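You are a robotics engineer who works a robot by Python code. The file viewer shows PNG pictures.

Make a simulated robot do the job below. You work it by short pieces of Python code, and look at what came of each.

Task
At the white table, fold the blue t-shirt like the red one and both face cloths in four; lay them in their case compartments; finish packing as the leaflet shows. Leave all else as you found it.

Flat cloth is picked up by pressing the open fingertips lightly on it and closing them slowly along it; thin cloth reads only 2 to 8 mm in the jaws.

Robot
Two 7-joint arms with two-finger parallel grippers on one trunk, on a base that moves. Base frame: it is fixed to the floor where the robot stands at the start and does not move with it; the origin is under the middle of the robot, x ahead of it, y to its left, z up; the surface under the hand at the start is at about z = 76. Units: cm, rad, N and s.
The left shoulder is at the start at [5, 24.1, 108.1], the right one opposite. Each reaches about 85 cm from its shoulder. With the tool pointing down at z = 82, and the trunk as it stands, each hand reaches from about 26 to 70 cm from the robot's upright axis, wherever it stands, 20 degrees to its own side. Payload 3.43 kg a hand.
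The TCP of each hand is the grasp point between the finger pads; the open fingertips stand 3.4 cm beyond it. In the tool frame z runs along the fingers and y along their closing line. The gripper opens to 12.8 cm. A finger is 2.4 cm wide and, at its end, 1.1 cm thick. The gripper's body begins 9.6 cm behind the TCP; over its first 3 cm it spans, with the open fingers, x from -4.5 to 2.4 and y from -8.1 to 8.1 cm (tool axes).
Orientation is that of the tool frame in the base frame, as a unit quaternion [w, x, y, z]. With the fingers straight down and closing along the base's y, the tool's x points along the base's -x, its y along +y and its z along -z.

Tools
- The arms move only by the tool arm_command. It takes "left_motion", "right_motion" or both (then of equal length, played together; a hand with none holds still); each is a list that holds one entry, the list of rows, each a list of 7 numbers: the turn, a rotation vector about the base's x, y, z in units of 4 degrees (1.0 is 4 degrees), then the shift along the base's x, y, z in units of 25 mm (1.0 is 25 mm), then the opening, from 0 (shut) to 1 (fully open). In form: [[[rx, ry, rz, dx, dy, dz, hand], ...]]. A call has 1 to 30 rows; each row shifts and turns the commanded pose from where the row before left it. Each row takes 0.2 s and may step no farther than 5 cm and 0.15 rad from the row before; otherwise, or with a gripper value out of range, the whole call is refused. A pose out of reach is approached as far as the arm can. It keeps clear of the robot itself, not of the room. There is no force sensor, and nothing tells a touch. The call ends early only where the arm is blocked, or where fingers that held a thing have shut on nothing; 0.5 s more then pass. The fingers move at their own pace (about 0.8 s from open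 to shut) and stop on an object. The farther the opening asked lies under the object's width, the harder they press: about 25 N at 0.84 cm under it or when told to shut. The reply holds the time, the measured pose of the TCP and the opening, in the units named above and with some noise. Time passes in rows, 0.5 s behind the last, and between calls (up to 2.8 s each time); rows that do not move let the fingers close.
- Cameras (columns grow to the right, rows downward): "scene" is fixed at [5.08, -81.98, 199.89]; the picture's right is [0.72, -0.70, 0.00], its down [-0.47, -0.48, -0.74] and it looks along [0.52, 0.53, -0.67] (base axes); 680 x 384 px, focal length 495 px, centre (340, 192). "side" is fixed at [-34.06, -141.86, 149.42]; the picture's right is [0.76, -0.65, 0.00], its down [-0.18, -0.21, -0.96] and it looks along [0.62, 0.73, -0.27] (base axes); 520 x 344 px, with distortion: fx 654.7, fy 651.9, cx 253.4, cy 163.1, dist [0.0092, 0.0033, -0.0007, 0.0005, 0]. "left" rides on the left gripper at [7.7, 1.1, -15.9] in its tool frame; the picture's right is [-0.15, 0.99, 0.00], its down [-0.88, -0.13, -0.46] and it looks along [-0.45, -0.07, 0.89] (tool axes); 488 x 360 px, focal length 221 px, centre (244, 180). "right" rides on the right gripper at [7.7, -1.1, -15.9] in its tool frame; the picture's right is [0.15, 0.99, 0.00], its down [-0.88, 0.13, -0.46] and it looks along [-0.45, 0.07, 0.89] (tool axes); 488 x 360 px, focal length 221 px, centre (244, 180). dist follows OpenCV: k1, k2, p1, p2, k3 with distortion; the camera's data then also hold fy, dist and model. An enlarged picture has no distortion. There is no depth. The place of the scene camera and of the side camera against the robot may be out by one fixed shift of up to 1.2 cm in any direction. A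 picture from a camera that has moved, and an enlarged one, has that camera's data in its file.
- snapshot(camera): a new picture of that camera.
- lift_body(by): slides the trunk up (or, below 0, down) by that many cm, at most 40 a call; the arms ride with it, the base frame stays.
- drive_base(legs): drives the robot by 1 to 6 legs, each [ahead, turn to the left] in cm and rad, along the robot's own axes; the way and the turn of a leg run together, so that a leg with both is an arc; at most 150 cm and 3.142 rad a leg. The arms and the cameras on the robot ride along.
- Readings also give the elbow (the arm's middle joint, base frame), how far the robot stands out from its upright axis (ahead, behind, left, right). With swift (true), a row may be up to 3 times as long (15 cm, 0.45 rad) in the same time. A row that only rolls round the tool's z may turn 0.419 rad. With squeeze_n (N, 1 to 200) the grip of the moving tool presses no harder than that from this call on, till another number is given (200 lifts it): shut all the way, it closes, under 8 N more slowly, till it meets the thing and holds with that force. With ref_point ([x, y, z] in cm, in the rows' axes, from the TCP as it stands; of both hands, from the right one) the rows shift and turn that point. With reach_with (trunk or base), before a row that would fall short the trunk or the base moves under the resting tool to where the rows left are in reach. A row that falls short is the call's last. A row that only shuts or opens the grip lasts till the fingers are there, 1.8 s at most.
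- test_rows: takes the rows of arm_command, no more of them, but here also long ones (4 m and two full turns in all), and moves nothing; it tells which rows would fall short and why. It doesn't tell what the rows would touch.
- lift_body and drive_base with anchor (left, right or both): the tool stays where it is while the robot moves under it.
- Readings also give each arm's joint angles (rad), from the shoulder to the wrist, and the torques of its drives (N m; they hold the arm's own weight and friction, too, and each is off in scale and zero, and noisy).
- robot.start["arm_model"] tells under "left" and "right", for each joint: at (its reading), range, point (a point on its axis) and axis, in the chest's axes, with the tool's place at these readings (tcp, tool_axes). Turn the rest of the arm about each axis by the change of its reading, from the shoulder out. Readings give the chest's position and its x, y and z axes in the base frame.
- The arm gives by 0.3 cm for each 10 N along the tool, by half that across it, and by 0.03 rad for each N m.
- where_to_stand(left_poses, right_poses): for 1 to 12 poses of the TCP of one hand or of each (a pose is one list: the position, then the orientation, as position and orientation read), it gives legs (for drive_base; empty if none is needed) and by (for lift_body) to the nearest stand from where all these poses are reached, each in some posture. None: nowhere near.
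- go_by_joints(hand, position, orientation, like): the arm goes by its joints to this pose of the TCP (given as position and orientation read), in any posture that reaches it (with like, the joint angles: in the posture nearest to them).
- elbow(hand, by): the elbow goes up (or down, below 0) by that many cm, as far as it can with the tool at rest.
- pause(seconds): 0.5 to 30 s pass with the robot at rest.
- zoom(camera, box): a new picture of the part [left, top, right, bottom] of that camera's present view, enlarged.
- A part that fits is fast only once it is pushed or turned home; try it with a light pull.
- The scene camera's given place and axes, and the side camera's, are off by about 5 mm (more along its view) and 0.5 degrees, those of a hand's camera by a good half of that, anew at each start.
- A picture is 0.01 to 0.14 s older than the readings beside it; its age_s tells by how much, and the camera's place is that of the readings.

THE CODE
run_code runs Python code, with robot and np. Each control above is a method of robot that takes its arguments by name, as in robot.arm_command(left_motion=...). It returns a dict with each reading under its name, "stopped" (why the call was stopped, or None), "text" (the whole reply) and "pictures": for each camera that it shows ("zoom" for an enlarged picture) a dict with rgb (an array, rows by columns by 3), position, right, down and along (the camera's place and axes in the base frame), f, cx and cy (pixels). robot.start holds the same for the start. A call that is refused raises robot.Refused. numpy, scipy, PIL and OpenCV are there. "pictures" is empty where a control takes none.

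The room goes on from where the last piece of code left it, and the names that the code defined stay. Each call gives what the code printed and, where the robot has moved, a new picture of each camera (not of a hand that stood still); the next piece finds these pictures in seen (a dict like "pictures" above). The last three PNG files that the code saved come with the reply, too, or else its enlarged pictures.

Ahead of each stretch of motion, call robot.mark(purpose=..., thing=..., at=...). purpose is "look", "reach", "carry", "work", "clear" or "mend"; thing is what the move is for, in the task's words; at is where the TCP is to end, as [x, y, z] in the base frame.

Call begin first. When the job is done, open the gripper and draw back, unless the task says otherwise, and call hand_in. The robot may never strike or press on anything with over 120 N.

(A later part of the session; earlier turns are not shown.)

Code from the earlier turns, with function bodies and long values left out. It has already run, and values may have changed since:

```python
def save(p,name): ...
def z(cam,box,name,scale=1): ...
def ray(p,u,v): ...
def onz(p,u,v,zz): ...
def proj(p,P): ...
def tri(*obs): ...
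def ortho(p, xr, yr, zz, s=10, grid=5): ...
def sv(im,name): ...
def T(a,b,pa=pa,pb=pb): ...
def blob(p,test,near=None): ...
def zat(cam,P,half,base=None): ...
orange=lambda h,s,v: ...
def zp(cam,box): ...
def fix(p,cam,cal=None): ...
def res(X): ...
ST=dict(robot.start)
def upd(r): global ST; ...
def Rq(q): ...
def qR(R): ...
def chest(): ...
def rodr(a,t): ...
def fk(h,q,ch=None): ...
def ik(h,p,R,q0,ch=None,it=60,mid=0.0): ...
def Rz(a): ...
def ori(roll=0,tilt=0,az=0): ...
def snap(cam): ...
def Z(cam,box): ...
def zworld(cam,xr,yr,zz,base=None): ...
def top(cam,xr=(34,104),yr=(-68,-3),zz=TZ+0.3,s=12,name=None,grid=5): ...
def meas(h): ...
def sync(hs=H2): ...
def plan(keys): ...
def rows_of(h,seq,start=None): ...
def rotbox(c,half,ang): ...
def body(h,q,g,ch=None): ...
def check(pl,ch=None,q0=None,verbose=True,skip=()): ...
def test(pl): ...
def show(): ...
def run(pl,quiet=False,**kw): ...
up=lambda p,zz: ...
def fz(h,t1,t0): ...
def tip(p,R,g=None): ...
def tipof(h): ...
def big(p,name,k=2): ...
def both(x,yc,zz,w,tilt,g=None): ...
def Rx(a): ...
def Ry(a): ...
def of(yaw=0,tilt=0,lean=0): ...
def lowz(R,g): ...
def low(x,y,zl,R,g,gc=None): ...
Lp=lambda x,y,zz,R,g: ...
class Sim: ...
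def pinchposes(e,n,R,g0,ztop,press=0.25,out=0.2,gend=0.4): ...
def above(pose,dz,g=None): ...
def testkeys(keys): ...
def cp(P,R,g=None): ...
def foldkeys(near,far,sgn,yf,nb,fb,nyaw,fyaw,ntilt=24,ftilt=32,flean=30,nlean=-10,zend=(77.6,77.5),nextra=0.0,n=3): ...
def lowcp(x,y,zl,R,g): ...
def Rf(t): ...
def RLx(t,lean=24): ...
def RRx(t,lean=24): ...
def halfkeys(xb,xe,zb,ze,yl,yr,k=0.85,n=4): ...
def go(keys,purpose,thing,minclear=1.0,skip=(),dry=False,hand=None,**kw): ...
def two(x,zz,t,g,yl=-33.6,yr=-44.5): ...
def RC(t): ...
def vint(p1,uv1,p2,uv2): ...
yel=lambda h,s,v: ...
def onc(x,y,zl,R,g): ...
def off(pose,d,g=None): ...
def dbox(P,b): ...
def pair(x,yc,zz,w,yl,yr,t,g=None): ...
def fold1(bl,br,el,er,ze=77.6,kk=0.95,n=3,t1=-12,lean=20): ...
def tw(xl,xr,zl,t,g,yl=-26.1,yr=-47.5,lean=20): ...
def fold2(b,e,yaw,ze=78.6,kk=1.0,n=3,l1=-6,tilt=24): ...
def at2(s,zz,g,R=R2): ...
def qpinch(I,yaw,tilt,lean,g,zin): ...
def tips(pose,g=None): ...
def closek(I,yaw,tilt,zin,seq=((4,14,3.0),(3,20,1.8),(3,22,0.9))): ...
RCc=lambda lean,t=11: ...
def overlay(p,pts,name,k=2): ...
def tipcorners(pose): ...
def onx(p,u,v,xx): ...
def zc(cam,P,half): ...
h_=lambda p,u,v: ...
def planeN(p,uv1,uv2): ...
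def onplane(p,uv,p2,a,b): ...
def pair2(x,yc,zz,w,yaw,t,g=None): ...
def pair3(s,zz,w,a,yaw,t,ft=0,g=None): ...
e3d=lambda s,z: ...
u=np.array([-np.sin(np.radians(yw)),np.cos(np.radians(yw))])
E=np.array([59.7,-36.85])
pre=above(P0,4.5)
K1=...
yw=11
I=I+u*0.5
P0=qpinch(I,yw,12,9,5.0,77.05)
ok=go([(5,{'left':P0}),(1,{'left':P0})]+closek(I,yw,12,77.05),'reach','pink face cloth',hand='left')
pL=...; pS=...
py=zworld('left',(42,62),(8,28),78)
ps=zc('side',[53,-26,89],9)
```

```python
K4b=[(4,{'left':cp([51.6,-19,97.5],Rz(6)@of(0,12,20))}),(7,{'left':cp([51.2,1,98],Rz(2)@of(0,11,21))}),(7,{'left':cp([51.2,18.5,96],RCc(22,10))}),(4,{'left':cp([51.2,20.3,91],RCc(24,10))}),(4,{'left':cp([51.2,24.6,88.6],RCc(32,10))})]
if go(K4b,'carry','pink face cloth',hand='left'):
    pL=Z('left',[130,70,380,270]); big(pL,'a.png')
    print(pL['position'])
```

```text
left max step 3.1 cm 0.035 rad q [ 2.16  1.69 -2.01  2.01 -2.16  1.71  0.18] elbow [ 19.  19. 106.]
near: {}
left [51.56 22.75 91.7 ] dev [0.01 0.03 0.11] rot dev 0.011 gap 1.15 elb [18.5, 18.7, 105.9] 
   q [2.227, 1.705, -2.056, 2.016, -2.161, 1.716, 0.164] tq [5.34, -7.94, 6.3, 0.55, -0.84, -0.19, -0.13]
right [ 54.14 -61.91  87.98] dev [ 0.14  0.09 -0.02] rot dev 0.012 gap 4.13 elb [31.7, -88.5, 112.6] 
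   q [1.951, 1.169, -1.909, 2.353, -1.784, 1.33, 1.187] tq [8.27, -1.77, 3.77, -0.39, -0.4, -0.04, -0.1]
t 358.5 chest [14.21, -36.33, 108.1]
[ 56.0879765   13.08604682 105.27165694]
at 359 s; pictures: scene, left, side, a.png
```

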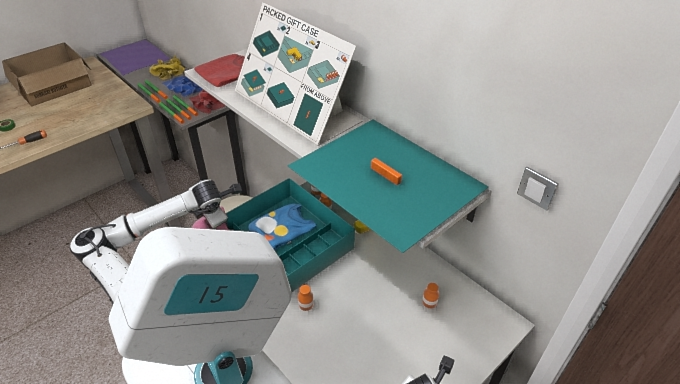

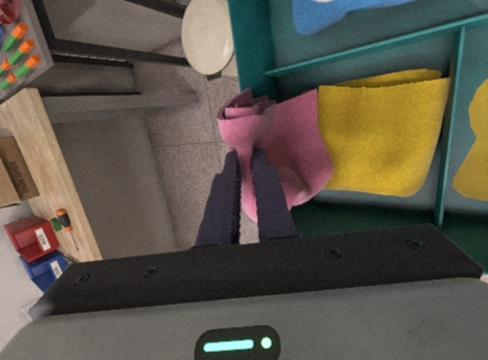

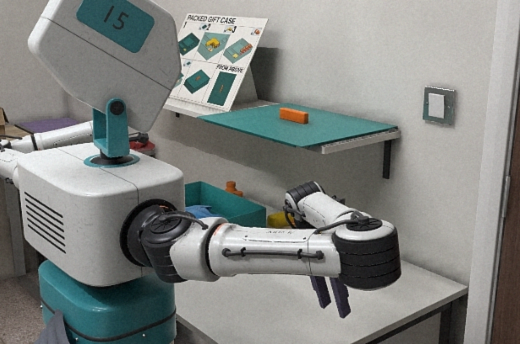

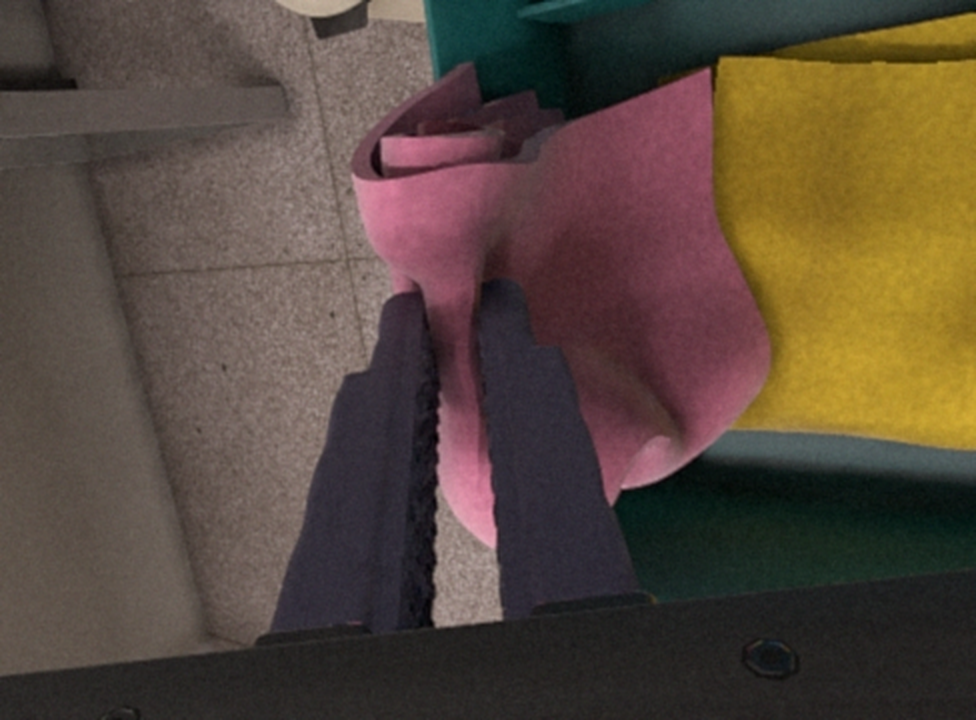

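```python
for uv in((711,69),(716,220),(770,340),(740,420),(650,487),(472,63),(535,92)):
    print(uv,[onz(pL,uv[0]/2,uv[1]/2,zz).round(1) for zz in(78.5,80,82,84.7)])
ps=Z('scene',[175,195,255,245]); big(ps,'a.png')
```

```text
(711, 69) [array([57.7, 20.8, 78.5]), array([57.6, 20.3, 80. ]), array([57.5, 19.8, 82. ]), array([57.3, 19. , 84.7])]
(716, 220) [array([53.1, 20.9, 78.5]), array([53.3, 20.5, 80. ]), array([53.5, 19.9, 82. ]), array([53.8, 19.1, 84.7])]
(770, 340) [array([49. , 19.5, 78.5]), array([49.4, 19.1, 80. ]), array([49.9, 18.6, 82. ]), array([50.7, 18. , 84.7])]
(740, 420) [array([46.2, 20.6, 78.5]), array([46.7, 20.2, 80. ]), array([47.5, 19.6, 82. ]), array([48.5, 18.9, 84.7])]
(650, 487) [array([43.3, 24.1, 78.5]), array([44. , 23.5, 80. ]), array([45. , 22.7, 82. ]), array([46.2, 21.6, 84.7])]
(472, 63) [array([59.6, 29.3, 78.5]), array([59.4, 28.4, 80. ]), array([59.2, 27.2, 82. ]), array([58.8, 25.5, 84.7])]
(535, 92) [array([58.2, 26.9, 78.5]), array([58.1, 26.1, 80. ]), array([57.9, 25.1, 82. ]), array([57.7, 23.7, 84.7])]
at 359 s; pictures: a.png
```

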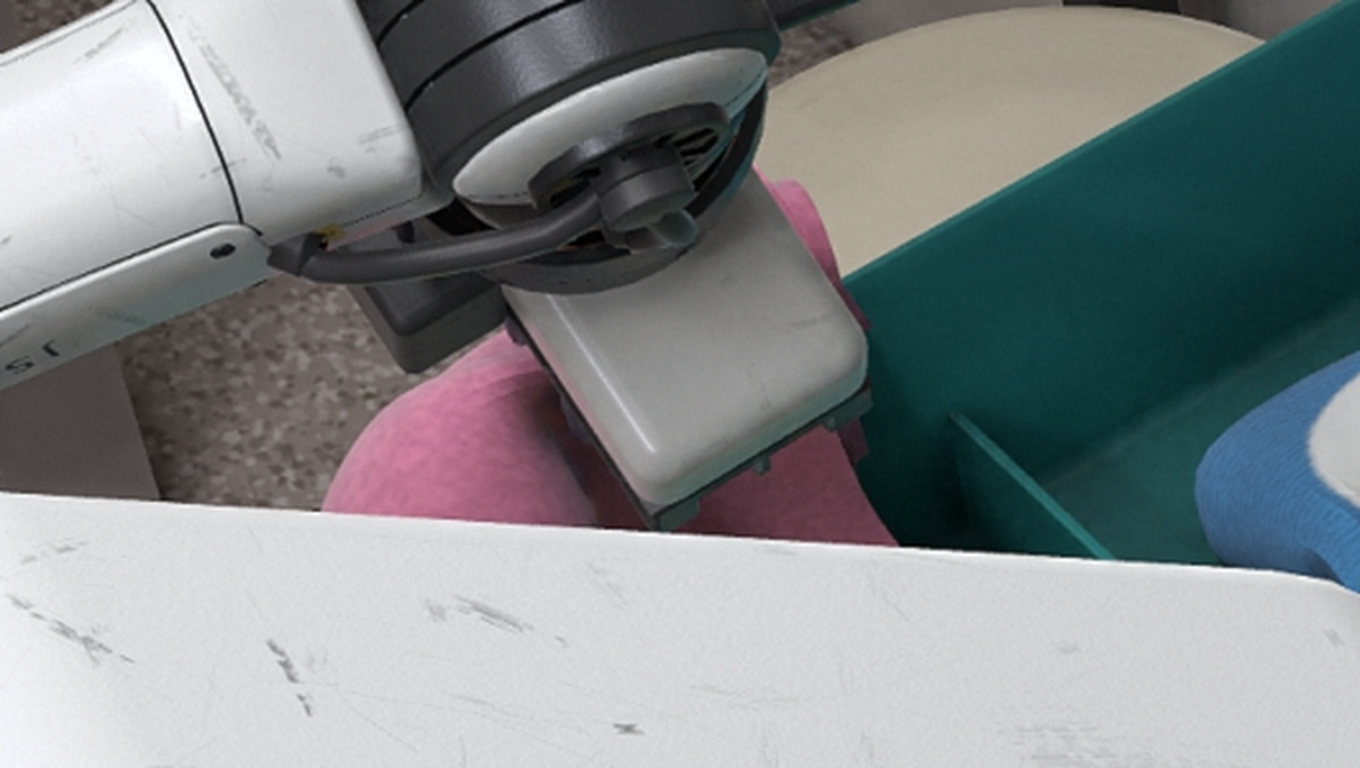

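```python
if go([(5,{'left':cp([51.2,25.0,92.3],RCc(32,10))})],'carry','pink face cloth',hand='left'):
    pL=Z('left',[130,70,380,270]); big(pL,'a.png')
    ps=Z('scene',[170,185,260,245]); big(ps,'b.png')
```

```text
left max step 0.7 cm 0.000 rad q [ 2.27  1.67 -1.99  1.98 -2.12  1.8   0.11] elbow [ 19.  19. 107.]
near: {}
left [51.54 23.13 95.41] dev [-0.01  0.01  0.12] rot dev 0.011 gap 1.15 elb [19.2, 18.7, 106.5] 
   q [2.257, 1.679, -1.969, 1.984, -2.115, 1.798, 0.105] tq [5.33, -8.89, 6.15, -0.11, -0.87, -0.3, -0.17]
right [ 54.14 -61.91  87.98] dev [ 0.14  0.09 -0.02] rot dev 0.012 gap 4.13 elb [31.7, -88.5, 112.6] 
   q [1.951, 1.169, -1.909, 2.353, -1.784, 1.33, 1.187] tq [8.93, -1.63, 4.03, -0.43, -0.37, -0.02, -0.12]
t 360.0 chest [14.21, -36.33, 108.1]
at 360 s; pictures: scene, left, side, a.png, b.png
```

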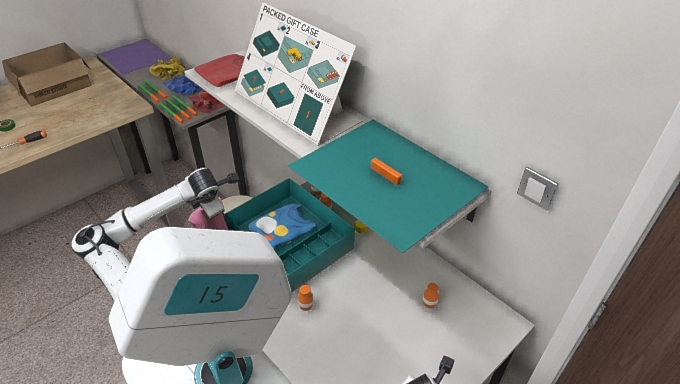

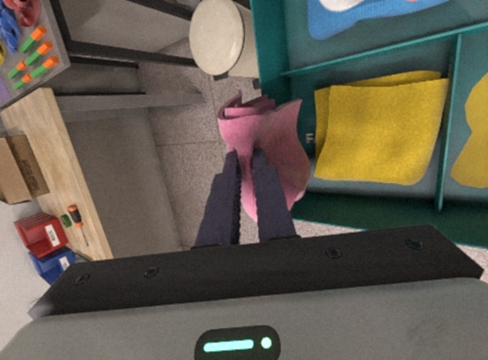

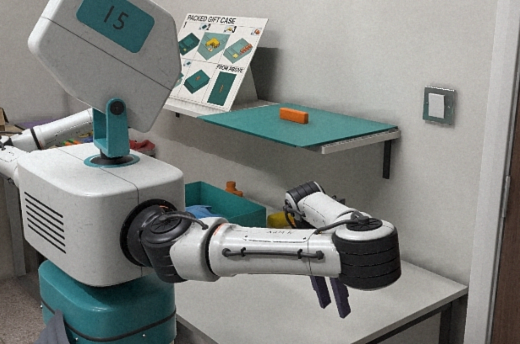

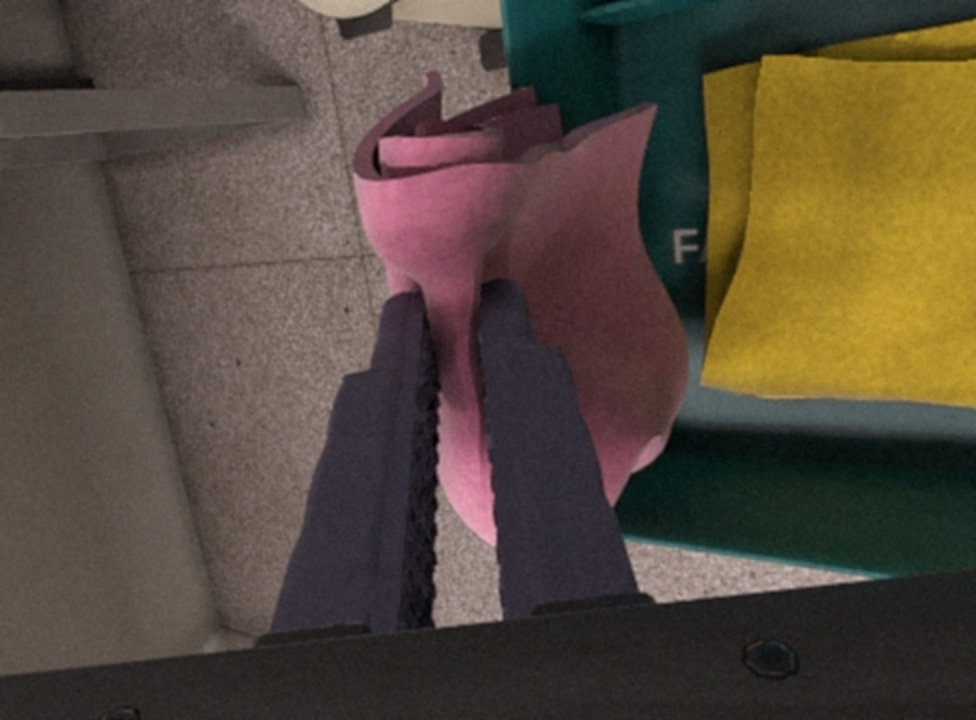

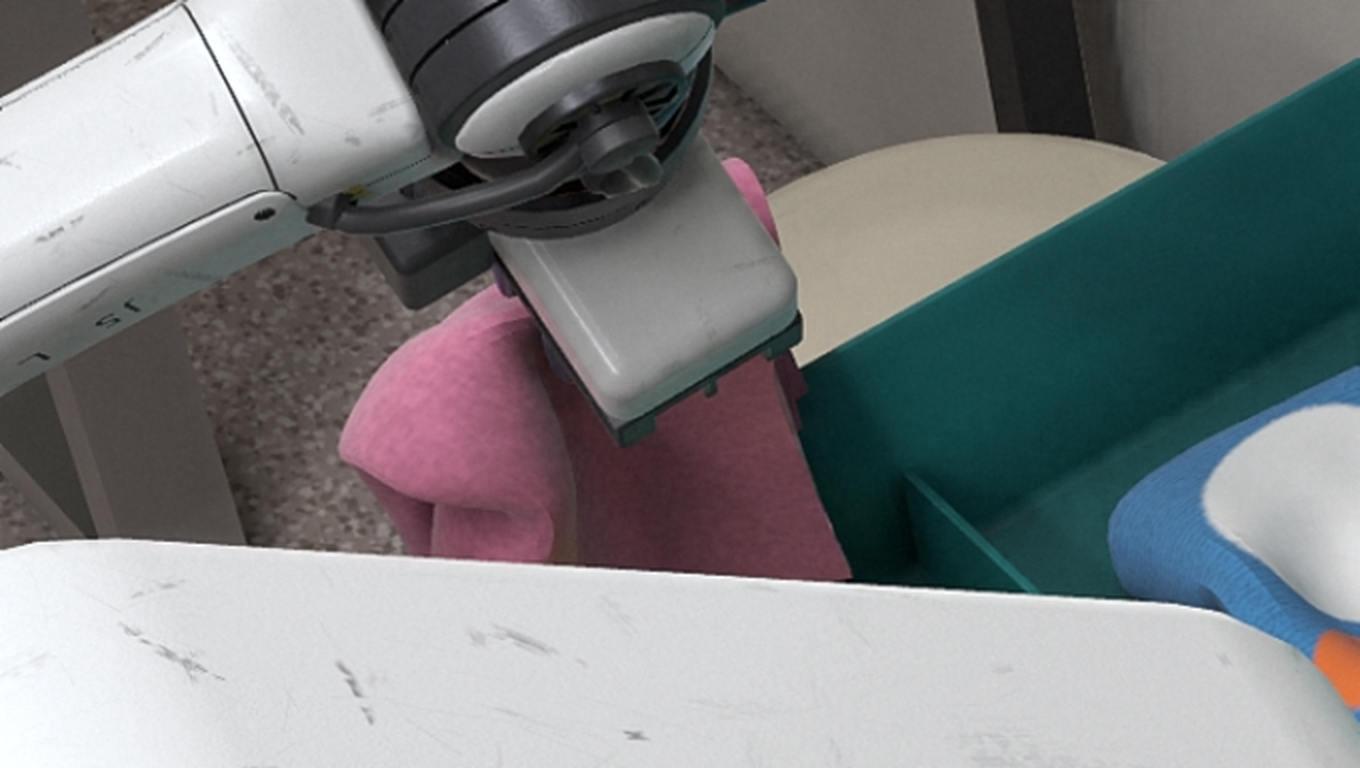

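```python
print('L4',tri(h_(pL,657,104),h_(ps,851,578)))
print('L3',tri(h_(pL,555,105),h_(ps,800,428)))
print('L2',tri(h_(pL,533,88),h_(ps,807,392)))
for uv in((688,370),(640,230),(660,460),(435,72)):
    print(uv,[onz(pL,uv[0]/2,uv[1]/2,zz).round(1) for zz in(82,84,86)])
print('rim',onz(pL,507/2,40/2,84.7).round(2),onz(ps,1000/2,258/2,84.7).round(2))
```

```text
L4 (array([57.09, 23.58, 80.34]), [0.05, 0.05])
L3 (array([57.56, 25.63, 83.99]), [0.09, 0.09])
L2 (array([58.17, 26.06, 84.55]), [0.08, 0.08])
(688, 370) [array([47.9, 22.8, 82. ]), array([48.5, 22.1, 84. ]), array([49.1, 21.4, 86. ])]
(640, 230) [array([53., 24., 82.]), array([53.2, 23.2, 84. ]), array([53.4, 22.5, 86. ])]
(660, 460) [array([44.3, 24.1, 82. ]), array([45.2, 23.3, 84. ]), array([46.1, 22.5, 86. ])]
(435, 72) [array([59.7, 31.5, 82. ]), array([59.4, 30.1, 84. ]), array([59.1, 28.8, 86. ])]
rim [59.68 26.75 84.7 ] [64.57 26.5  84.7 ]
at 360 s; pictures: none, as the robot has not moved
```

```python
K5=[(3,{'left':cp([51.2,25.3,90],RCc(32,10))}),(2,{'left':cp([51.2,25.0,88.1],RCc(32,10))}),(3,{'left':cp([51.2,22.3,87.7],RCc(32,10))}),(3,{'left':cp([51.2,18.6,86.7],RCc(32,10))}),(3,{'left':cp([51.2,15.6,84.4],RCc(31,10))}),(3,{'left':cp([51.2,14.3,82.3],RCc(29,10))}),(3,{'left':cp([51.2,14.8,80.6],RCc(23,10))})]
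go(K5,'carry','pink face cloth',hand='left',minclear=0.3)
pL=Z('left',[110,70,360,270]); big(pL,'a.png')
im=top('left',xr=(38,66),yr=(2,32),zz=79.5,s=24,name='b.png')
```

```text
left max step 1.3 cm 0.035 rad q [ 2.09  1.61 -2.18  2.15 -2.07  1.56  0.52] elbow [ 21.  19. 107.]
near: {('left', 'caseL'): (3.6, 4, 'finger')}
left [51.62 13.47 84.04] dev [0.06 0.06 0.2 ] rot dev 0.012 gap 1.14 elb [20.6, 18.8, 107.2] 
   q [2.096, 1.616, -2.18, 2.155, -2.073, 1.557, 0.511] tq [4.99, -6.31, 5.36, 0.68, -0.51, -0.04, -0.02]
right [ 54.14 -61.93  87.97] dev [ 0.14  0.07 -0.03] rot dev 0.012 gap 4.13 elb [31.7, -88.5, 112.6] 
   q [1.951, 1.169, -1.909, 2.353, -1.784, 1.33, 1.189] tq [8.59, -1.73, 3.94, -0.48, -0.42, -0.04, -0.06]
t 364.7 chest [14.22, -36.34, 108.12]
at 365 s; pictures: scene, left, side, a.png, b.png
```

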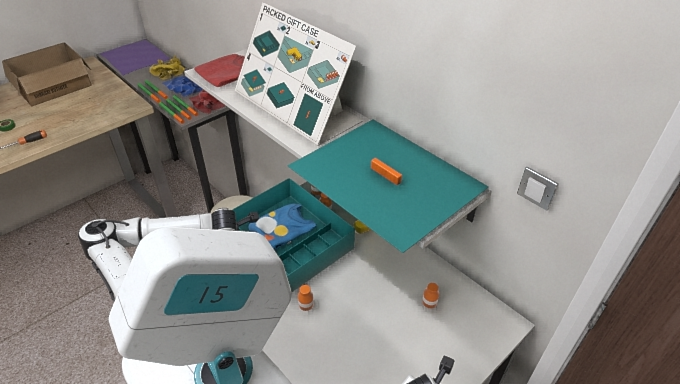

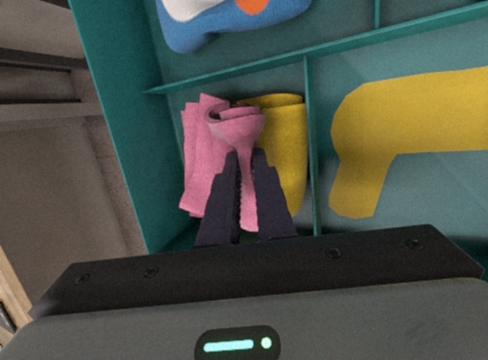

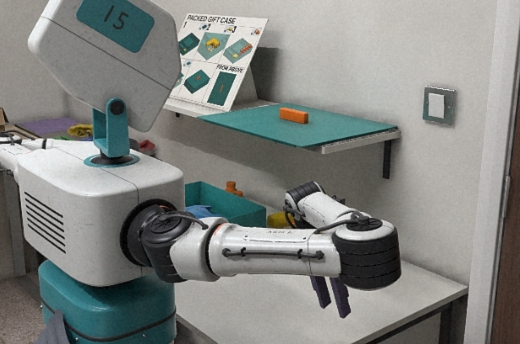

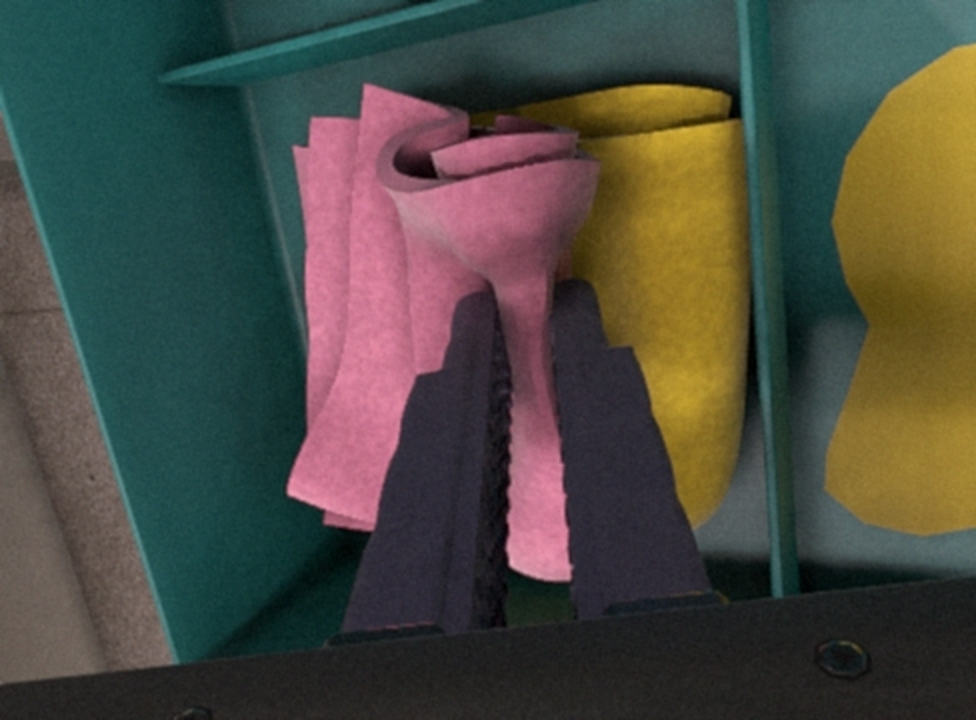

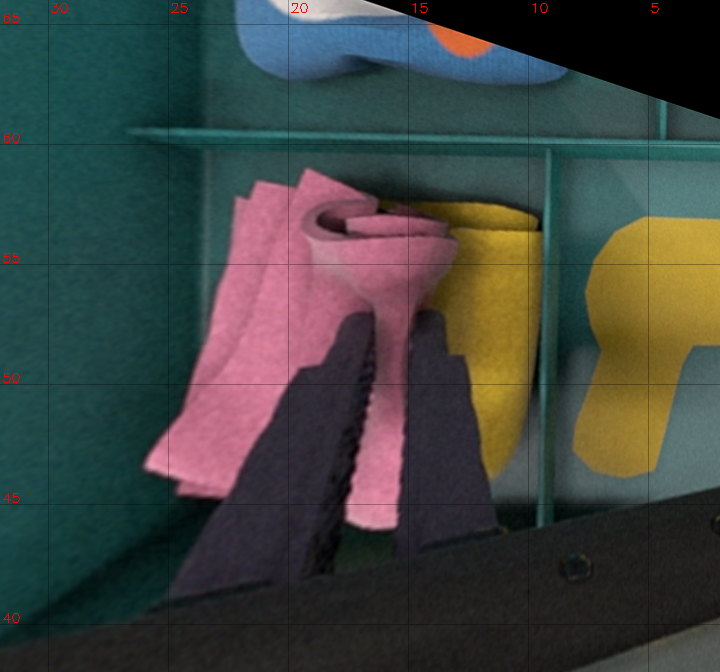

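```python
K6=[(4,{'left':cp([51.2,14.2,81.3],RCc(17,10),3.4)}),(2,{'left':cp([51.2,13.4,81.8],RCc(16,10),3.6)}),(4,{'left':cp([51.6,12,86],RCc(14,11),4.0)}),(5,{'left':cp([56,5,89],Rz(0)@of(0,13,12),6.0)})]
go(K6,'clear','pink face cloth',hand='left',minclear=0.3)
pL=zworld('left',(42,62),(8,28),79.5); big(pL,'a.png')
im=top('left',xr=(38,66),yr=(2,32),zz=79.8,s=24,name='b.png')
```

```text
left max step 2.3 cm 0.026 rad q [ 2.21  1.36 -2.04  2.08 -1.69  1.6   0.67] elbow [ 27.  18. 112.]
near: {}
left [56.27  4.25 92.59] dev [ 0.06 -0.01  0.13] rot dev 0.005 gap 5.95 elb [27.1, 17.6, 111.9] 
   q [2.145, 1.367, -1.963, 2.084, -1.695, 1.62, 0.667] tq [8.04, -5.63, 6.13, -0.64, -0.5, -0.3, -0.15]
right [ 54.14 -61.9   87.98] dev [ 0.14  0.1  -0.02] rot dev 0.011 gap 4.13 elb [31.7, -88.49, 112.7] 
   q [1.951, 1.169, -1.909, 2.353, -1.784, 1.33, 1.189] tq [8.52, -1.18, 4.1, -0.56, -0.31, -0.09, -0.13]
t 368.5 chest [14.21, -36.33, 108.12]
at 368 s; pictures: scene, left, side, a.png, b.png
```

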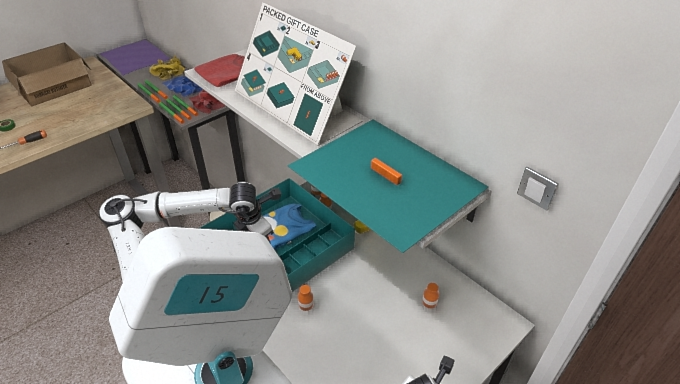

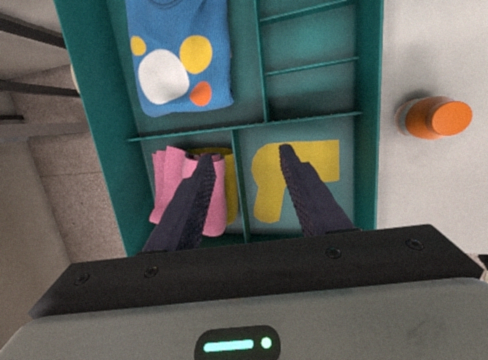

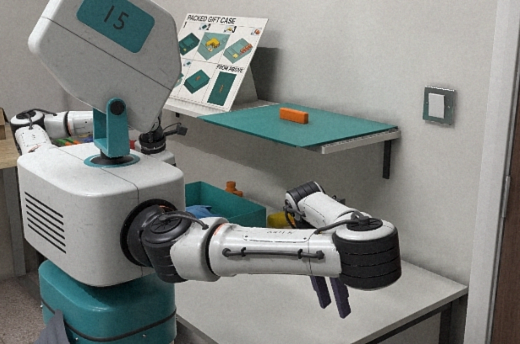

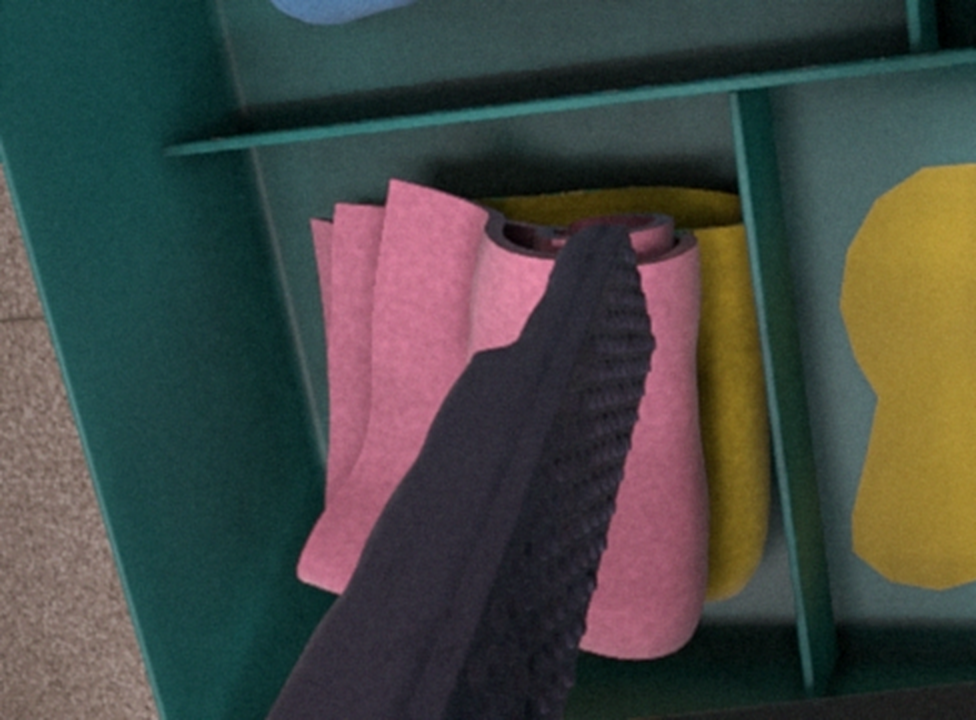

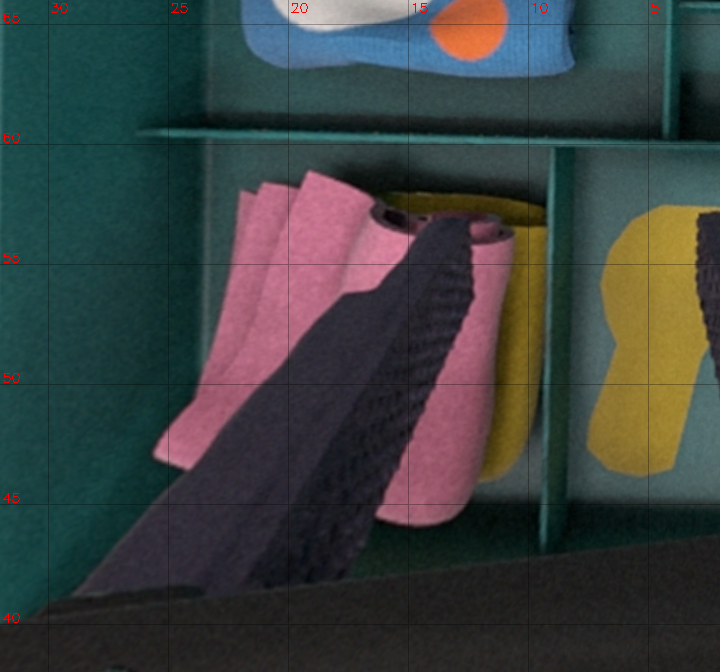

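```python
Rs=RCc(-4,10)
if go([(4,{'left':cp([56,12,88.2],RCc(5,11),2.5)}),(4,{'left':cp([56,18,85.5],Rs,0)})],'work','pink face cloth',hand='left'):
    pL2=zworld('left',(44,62),(8,28),80); big(pL2,'a.png'); print(pL2['position'])
```

```text
left max step 1.9 cm 0.040 rad q [ 2.11  1.55 -1.99  1.56 -1.49  1.51  0.01] elbow [ 23.  19. 109.]
near: {}
left [56.45 18.26 89.2 ] dev [0.05 0.02 0.19] rot dev 0.012 gap 0.0 elb [22.3, 18.6, 108.6] 
   q [2.053, 1.553, -1.929, 1.56, -1.489, 1.508, -0.003] tq [6.29, -7.3, 6.15, 0.0, 0.07, -0.42, -0.13]
right [ 54.14 -61.93  87.97] dev [ 0.14  0.07 -0.03] rot dev 0.012 gap 4.13 elb [31.7, -88.5, 112.6] 
   q [1.951, 1.169, -1.909, 2.353, -1.784, 1.33, 1.189] tq [8.61, -2.15, 4.2, -0.6, -0.35, -0.05, -0.1]
t 370.6 chest [14.22, -36.34, 108.12]
[ 61.16389742  18.36472844 105.79462577]
at 371 s; pictures: scene, left, side, a.png
```

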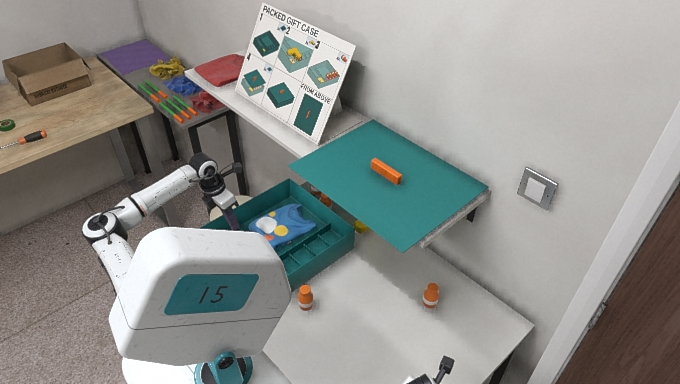

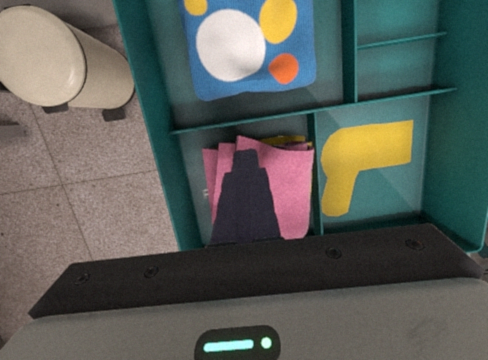

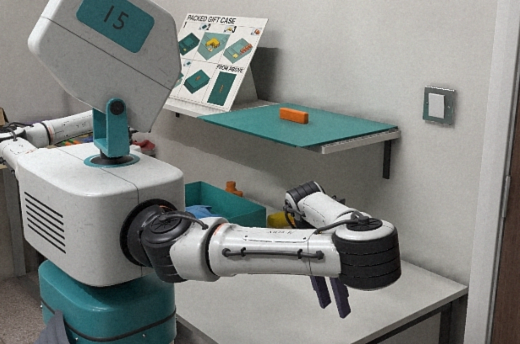

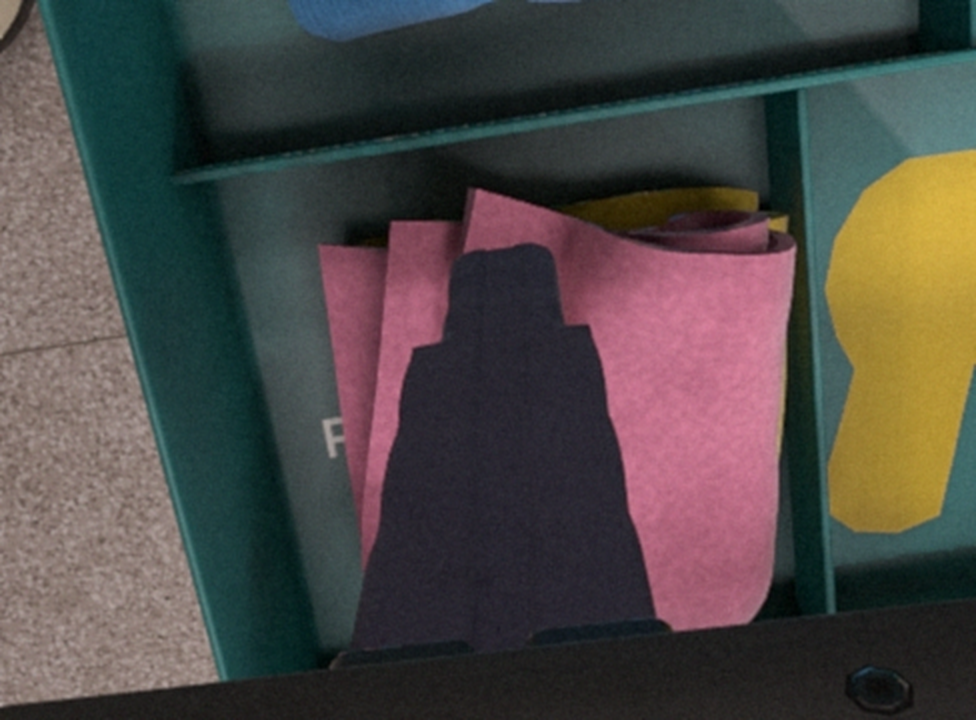

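```python
print('L1',tri(h_(pL,390,180),h_(pL2,474,188)))
print('L2',tri(h_(pL,335,203),h_(pL2,391,221)))
print('L3',tri(h_(pL,310,219),h_(pL2,319,245)))
for z in(80,81,82): print(z,onz(pL2,795/2,245/2,z).round(1),onz(pL2,772/2,580/2,z).round(1))
p=zc('left',[57,14,80],5); big(p,'a.png')
im=top('left',xr=(38,66),yr=(2,32),zz=80,s=24,name='b.png')
```

```text
L1 (array([58.99, 18.37, 81.03]), [0.07, 0.07])
L2 (array([58.5 , 20.7 , 80.33]), [0.03, 0.03])
L3 (array([58.01, 23.03, 78.47]), [0.02, 0.02])
80 [55.9  9.9 80. ] [45.7 11.5 80. ]
81 [56.1 10.2 81. ] [46.3 11.7 81. ]
82 [56.3 10.6 82. ] [46.9 12.  82. ]
at 371 s; pictures: a.png, b.png
```

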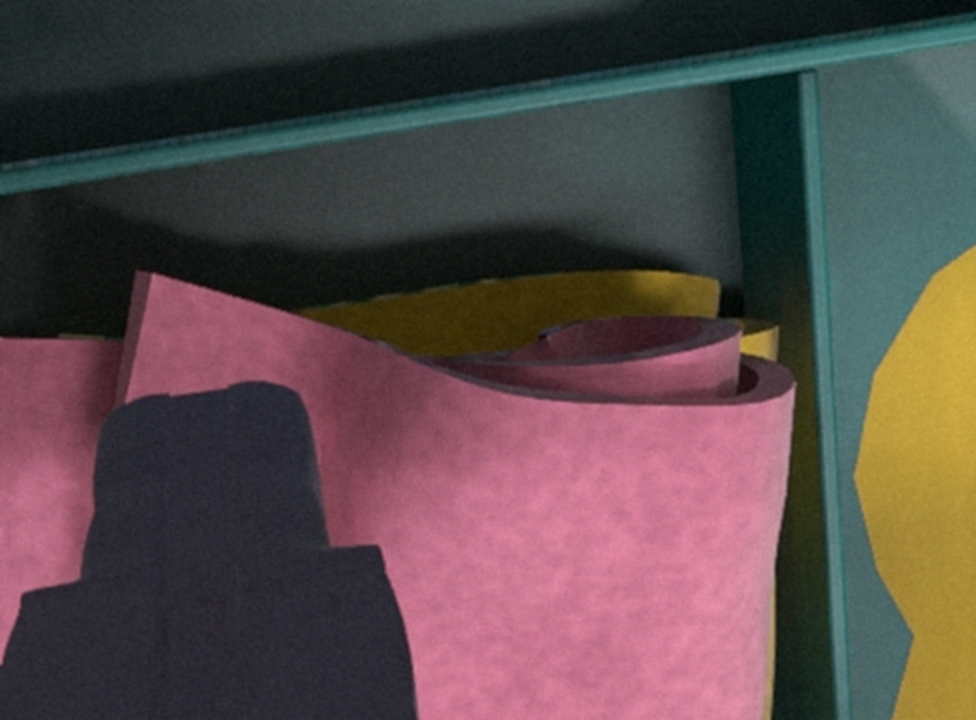

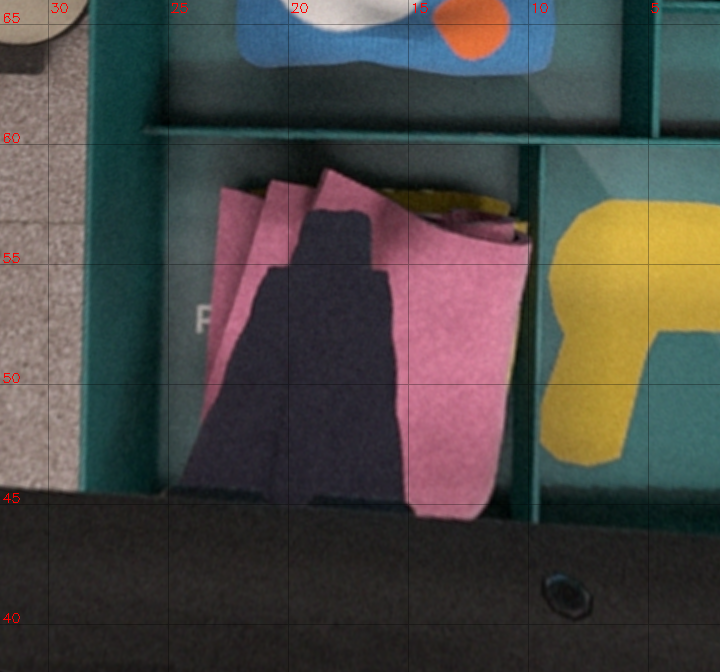

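```python
Rs=RCc(0,10)
if go([(5,{'left':cp([56.2,17.1,80.6],Rs,0)}),(2,{'left':cp([56.2,17.1,79.85],Rs,0)}),(4,{'left':cp([56.05,18.6,79.85],Rs,0)})],'work','pink face cloth',hand='left'):
    im=top('left',xr=(44,64),yr=(6,30),zz=80,s=36,name='b.png')
```

```text
left max step 1.4 cm 0.014 rad q [ 1.96  1.56 -2.02  1.61 -1.57  1.34  0.04] elbow [ 22.  19. 108.]
near: {('left', 'div'): (1.8, 6, 'finger')}
left [56.42 18.6  83.58] dev [-0.02  0.01  0.21] rot dev 0.017 gap 0.0 elb [22.1, 18.7, 108.1] 
   q [1.934, 1.564, -1.977, 1.609, -1.566, 1.342, 0.026] tq [5.97, -4.82, 6.21, -0.04, -0.2, -0.27, -0.12]
right [ 54.13 -61.92  87.97] dev [ 0.13  0.08 -0.03] rot dev 0.012 gap 4.13 elb [31.7, -88.5, 112.6] 
   q [1.951, 1.169, -1.909, 2.353, -1.784, 1.33, 1.189] tq [8.64, -1.7, 3.87, -0.37, -0.38, -0.05, -0.09]
t 373.0 chest [14.21, -36.34, 108.12]
at 373 s; pictures: scene, left, side, b.png
```

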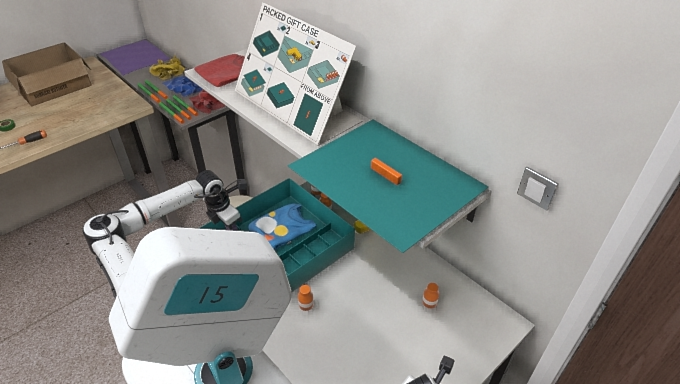

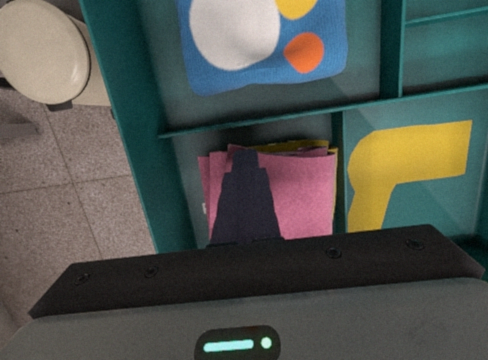

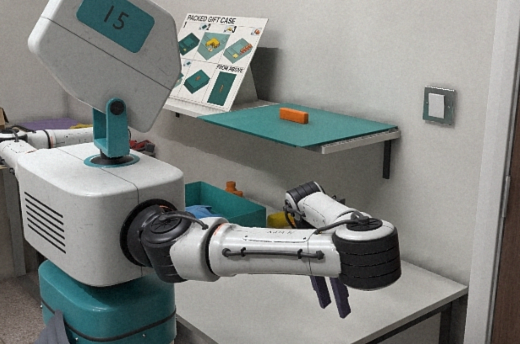

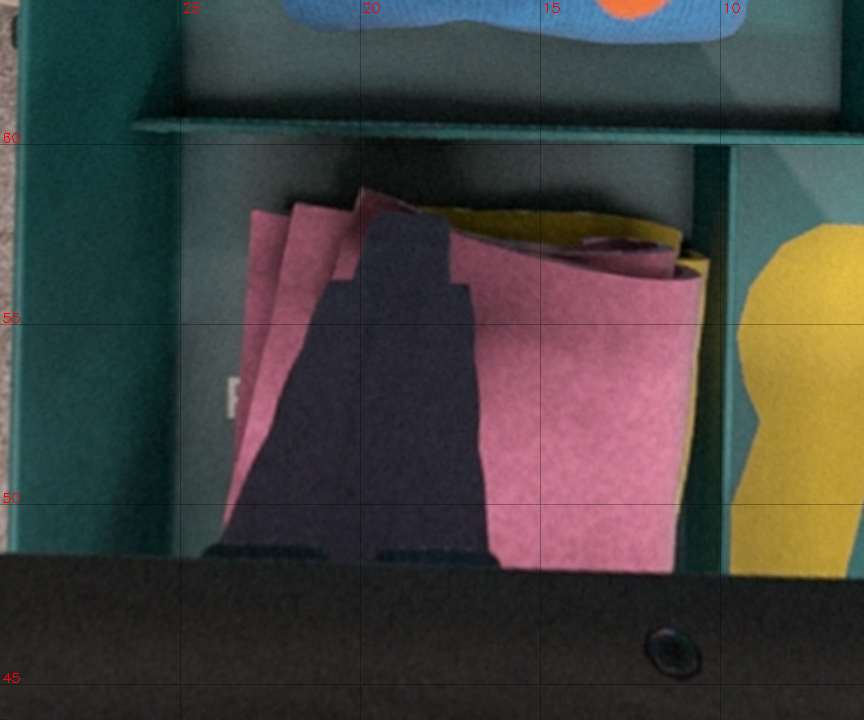

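```python
if go([(4,{'left':cp([55.9,19.95,79.85],Rs,0)}),(4,{'left':cp([56,19.9,84],Rs,0)})],'work','pink face cloth',hand='left'):
    im=top('left',xr=(44,64),yr=(6,30),zz=80,s=36,name='b.png')
```

```text
left max step 1.5 cm 0.000 rad q [ 1.99  1.55 -1.92  1.56 -1.56  1.47 -0.  ] elbow [ 22.  19. 108.]
near: {('left', 'div'): (2.1, 0, 'finger')}
left [56.41 19.91 87.76] dev [0.02 0.02 0.24] rot dev 0.010 gap 0.0 elb [22.3, 18.7, 108.5] 
   q [1.972, 1.557, -1.888, 1.566, -1.562, 1.475, -0.01] tq [6.35, -6.48, 6.18, -0.08, 0.02, -0.42, -0.06]
right [ 54.14 -61.91  87.97] dev [ 0.14  0.09 -0.03] rot dev 0.012 gap 4.13 elb [31.7, -88.5, 112.6] 
   q [1.951, 1.169, -1.909, 2.353, -1.784, 1.33, 1.189] tq [8.84, -2.0, 4.04, -0.23, -0.35, -0.05, -0.15]
t 375.1 chest [14.21, -36.33, 108.12]
at 375 s; pictures: scene, left, side, b.png
```

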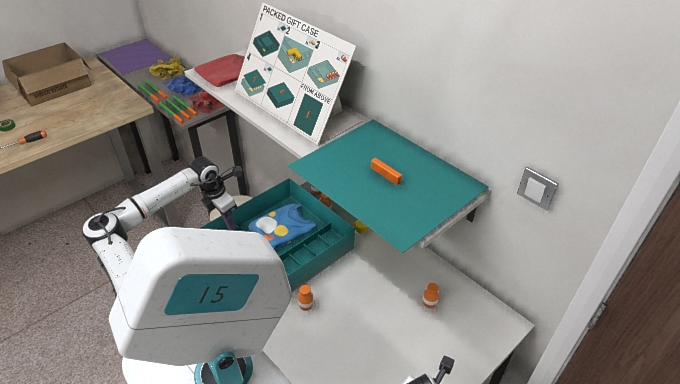

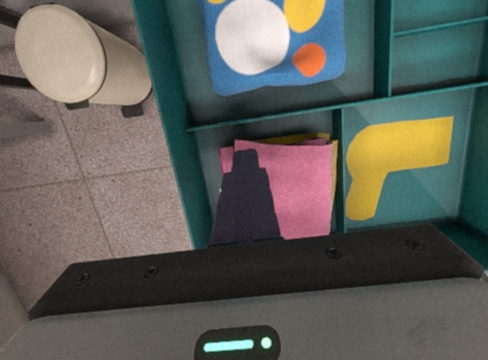

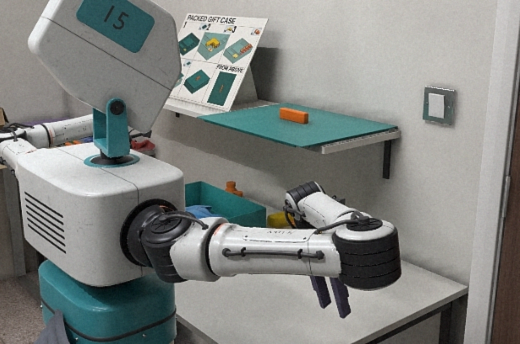

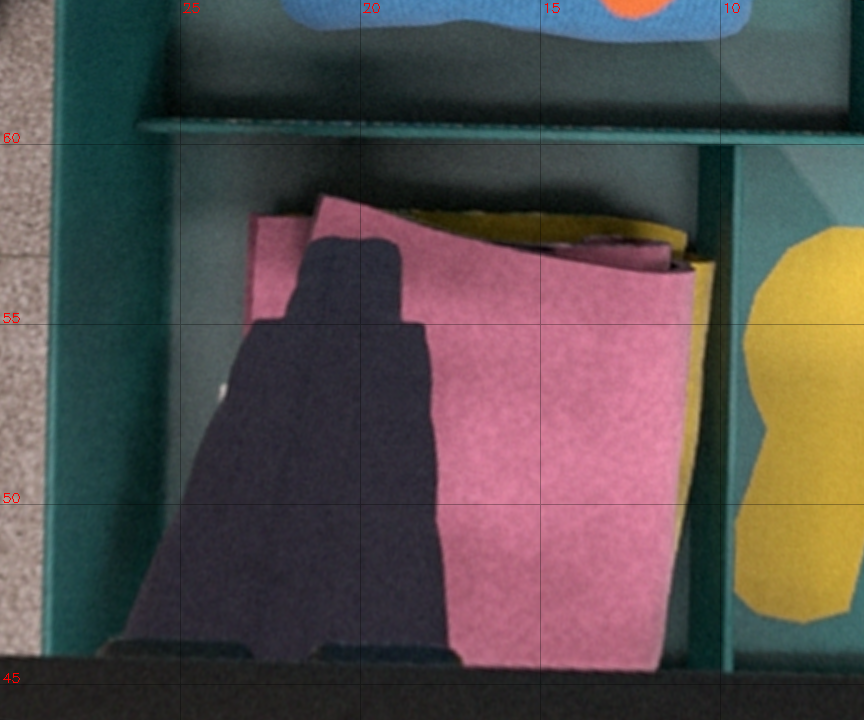

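```python
p=Z('scene',[228,0,362,148]); big(p,'a.png')
p=Z('scene',[272,22,352,95]); big(p,'b.png')
p=Z('side',[175,10,275,115]); big(p,'c.png')
```

```text
at 375 s; pictures: a.png, b.png, c.png
```

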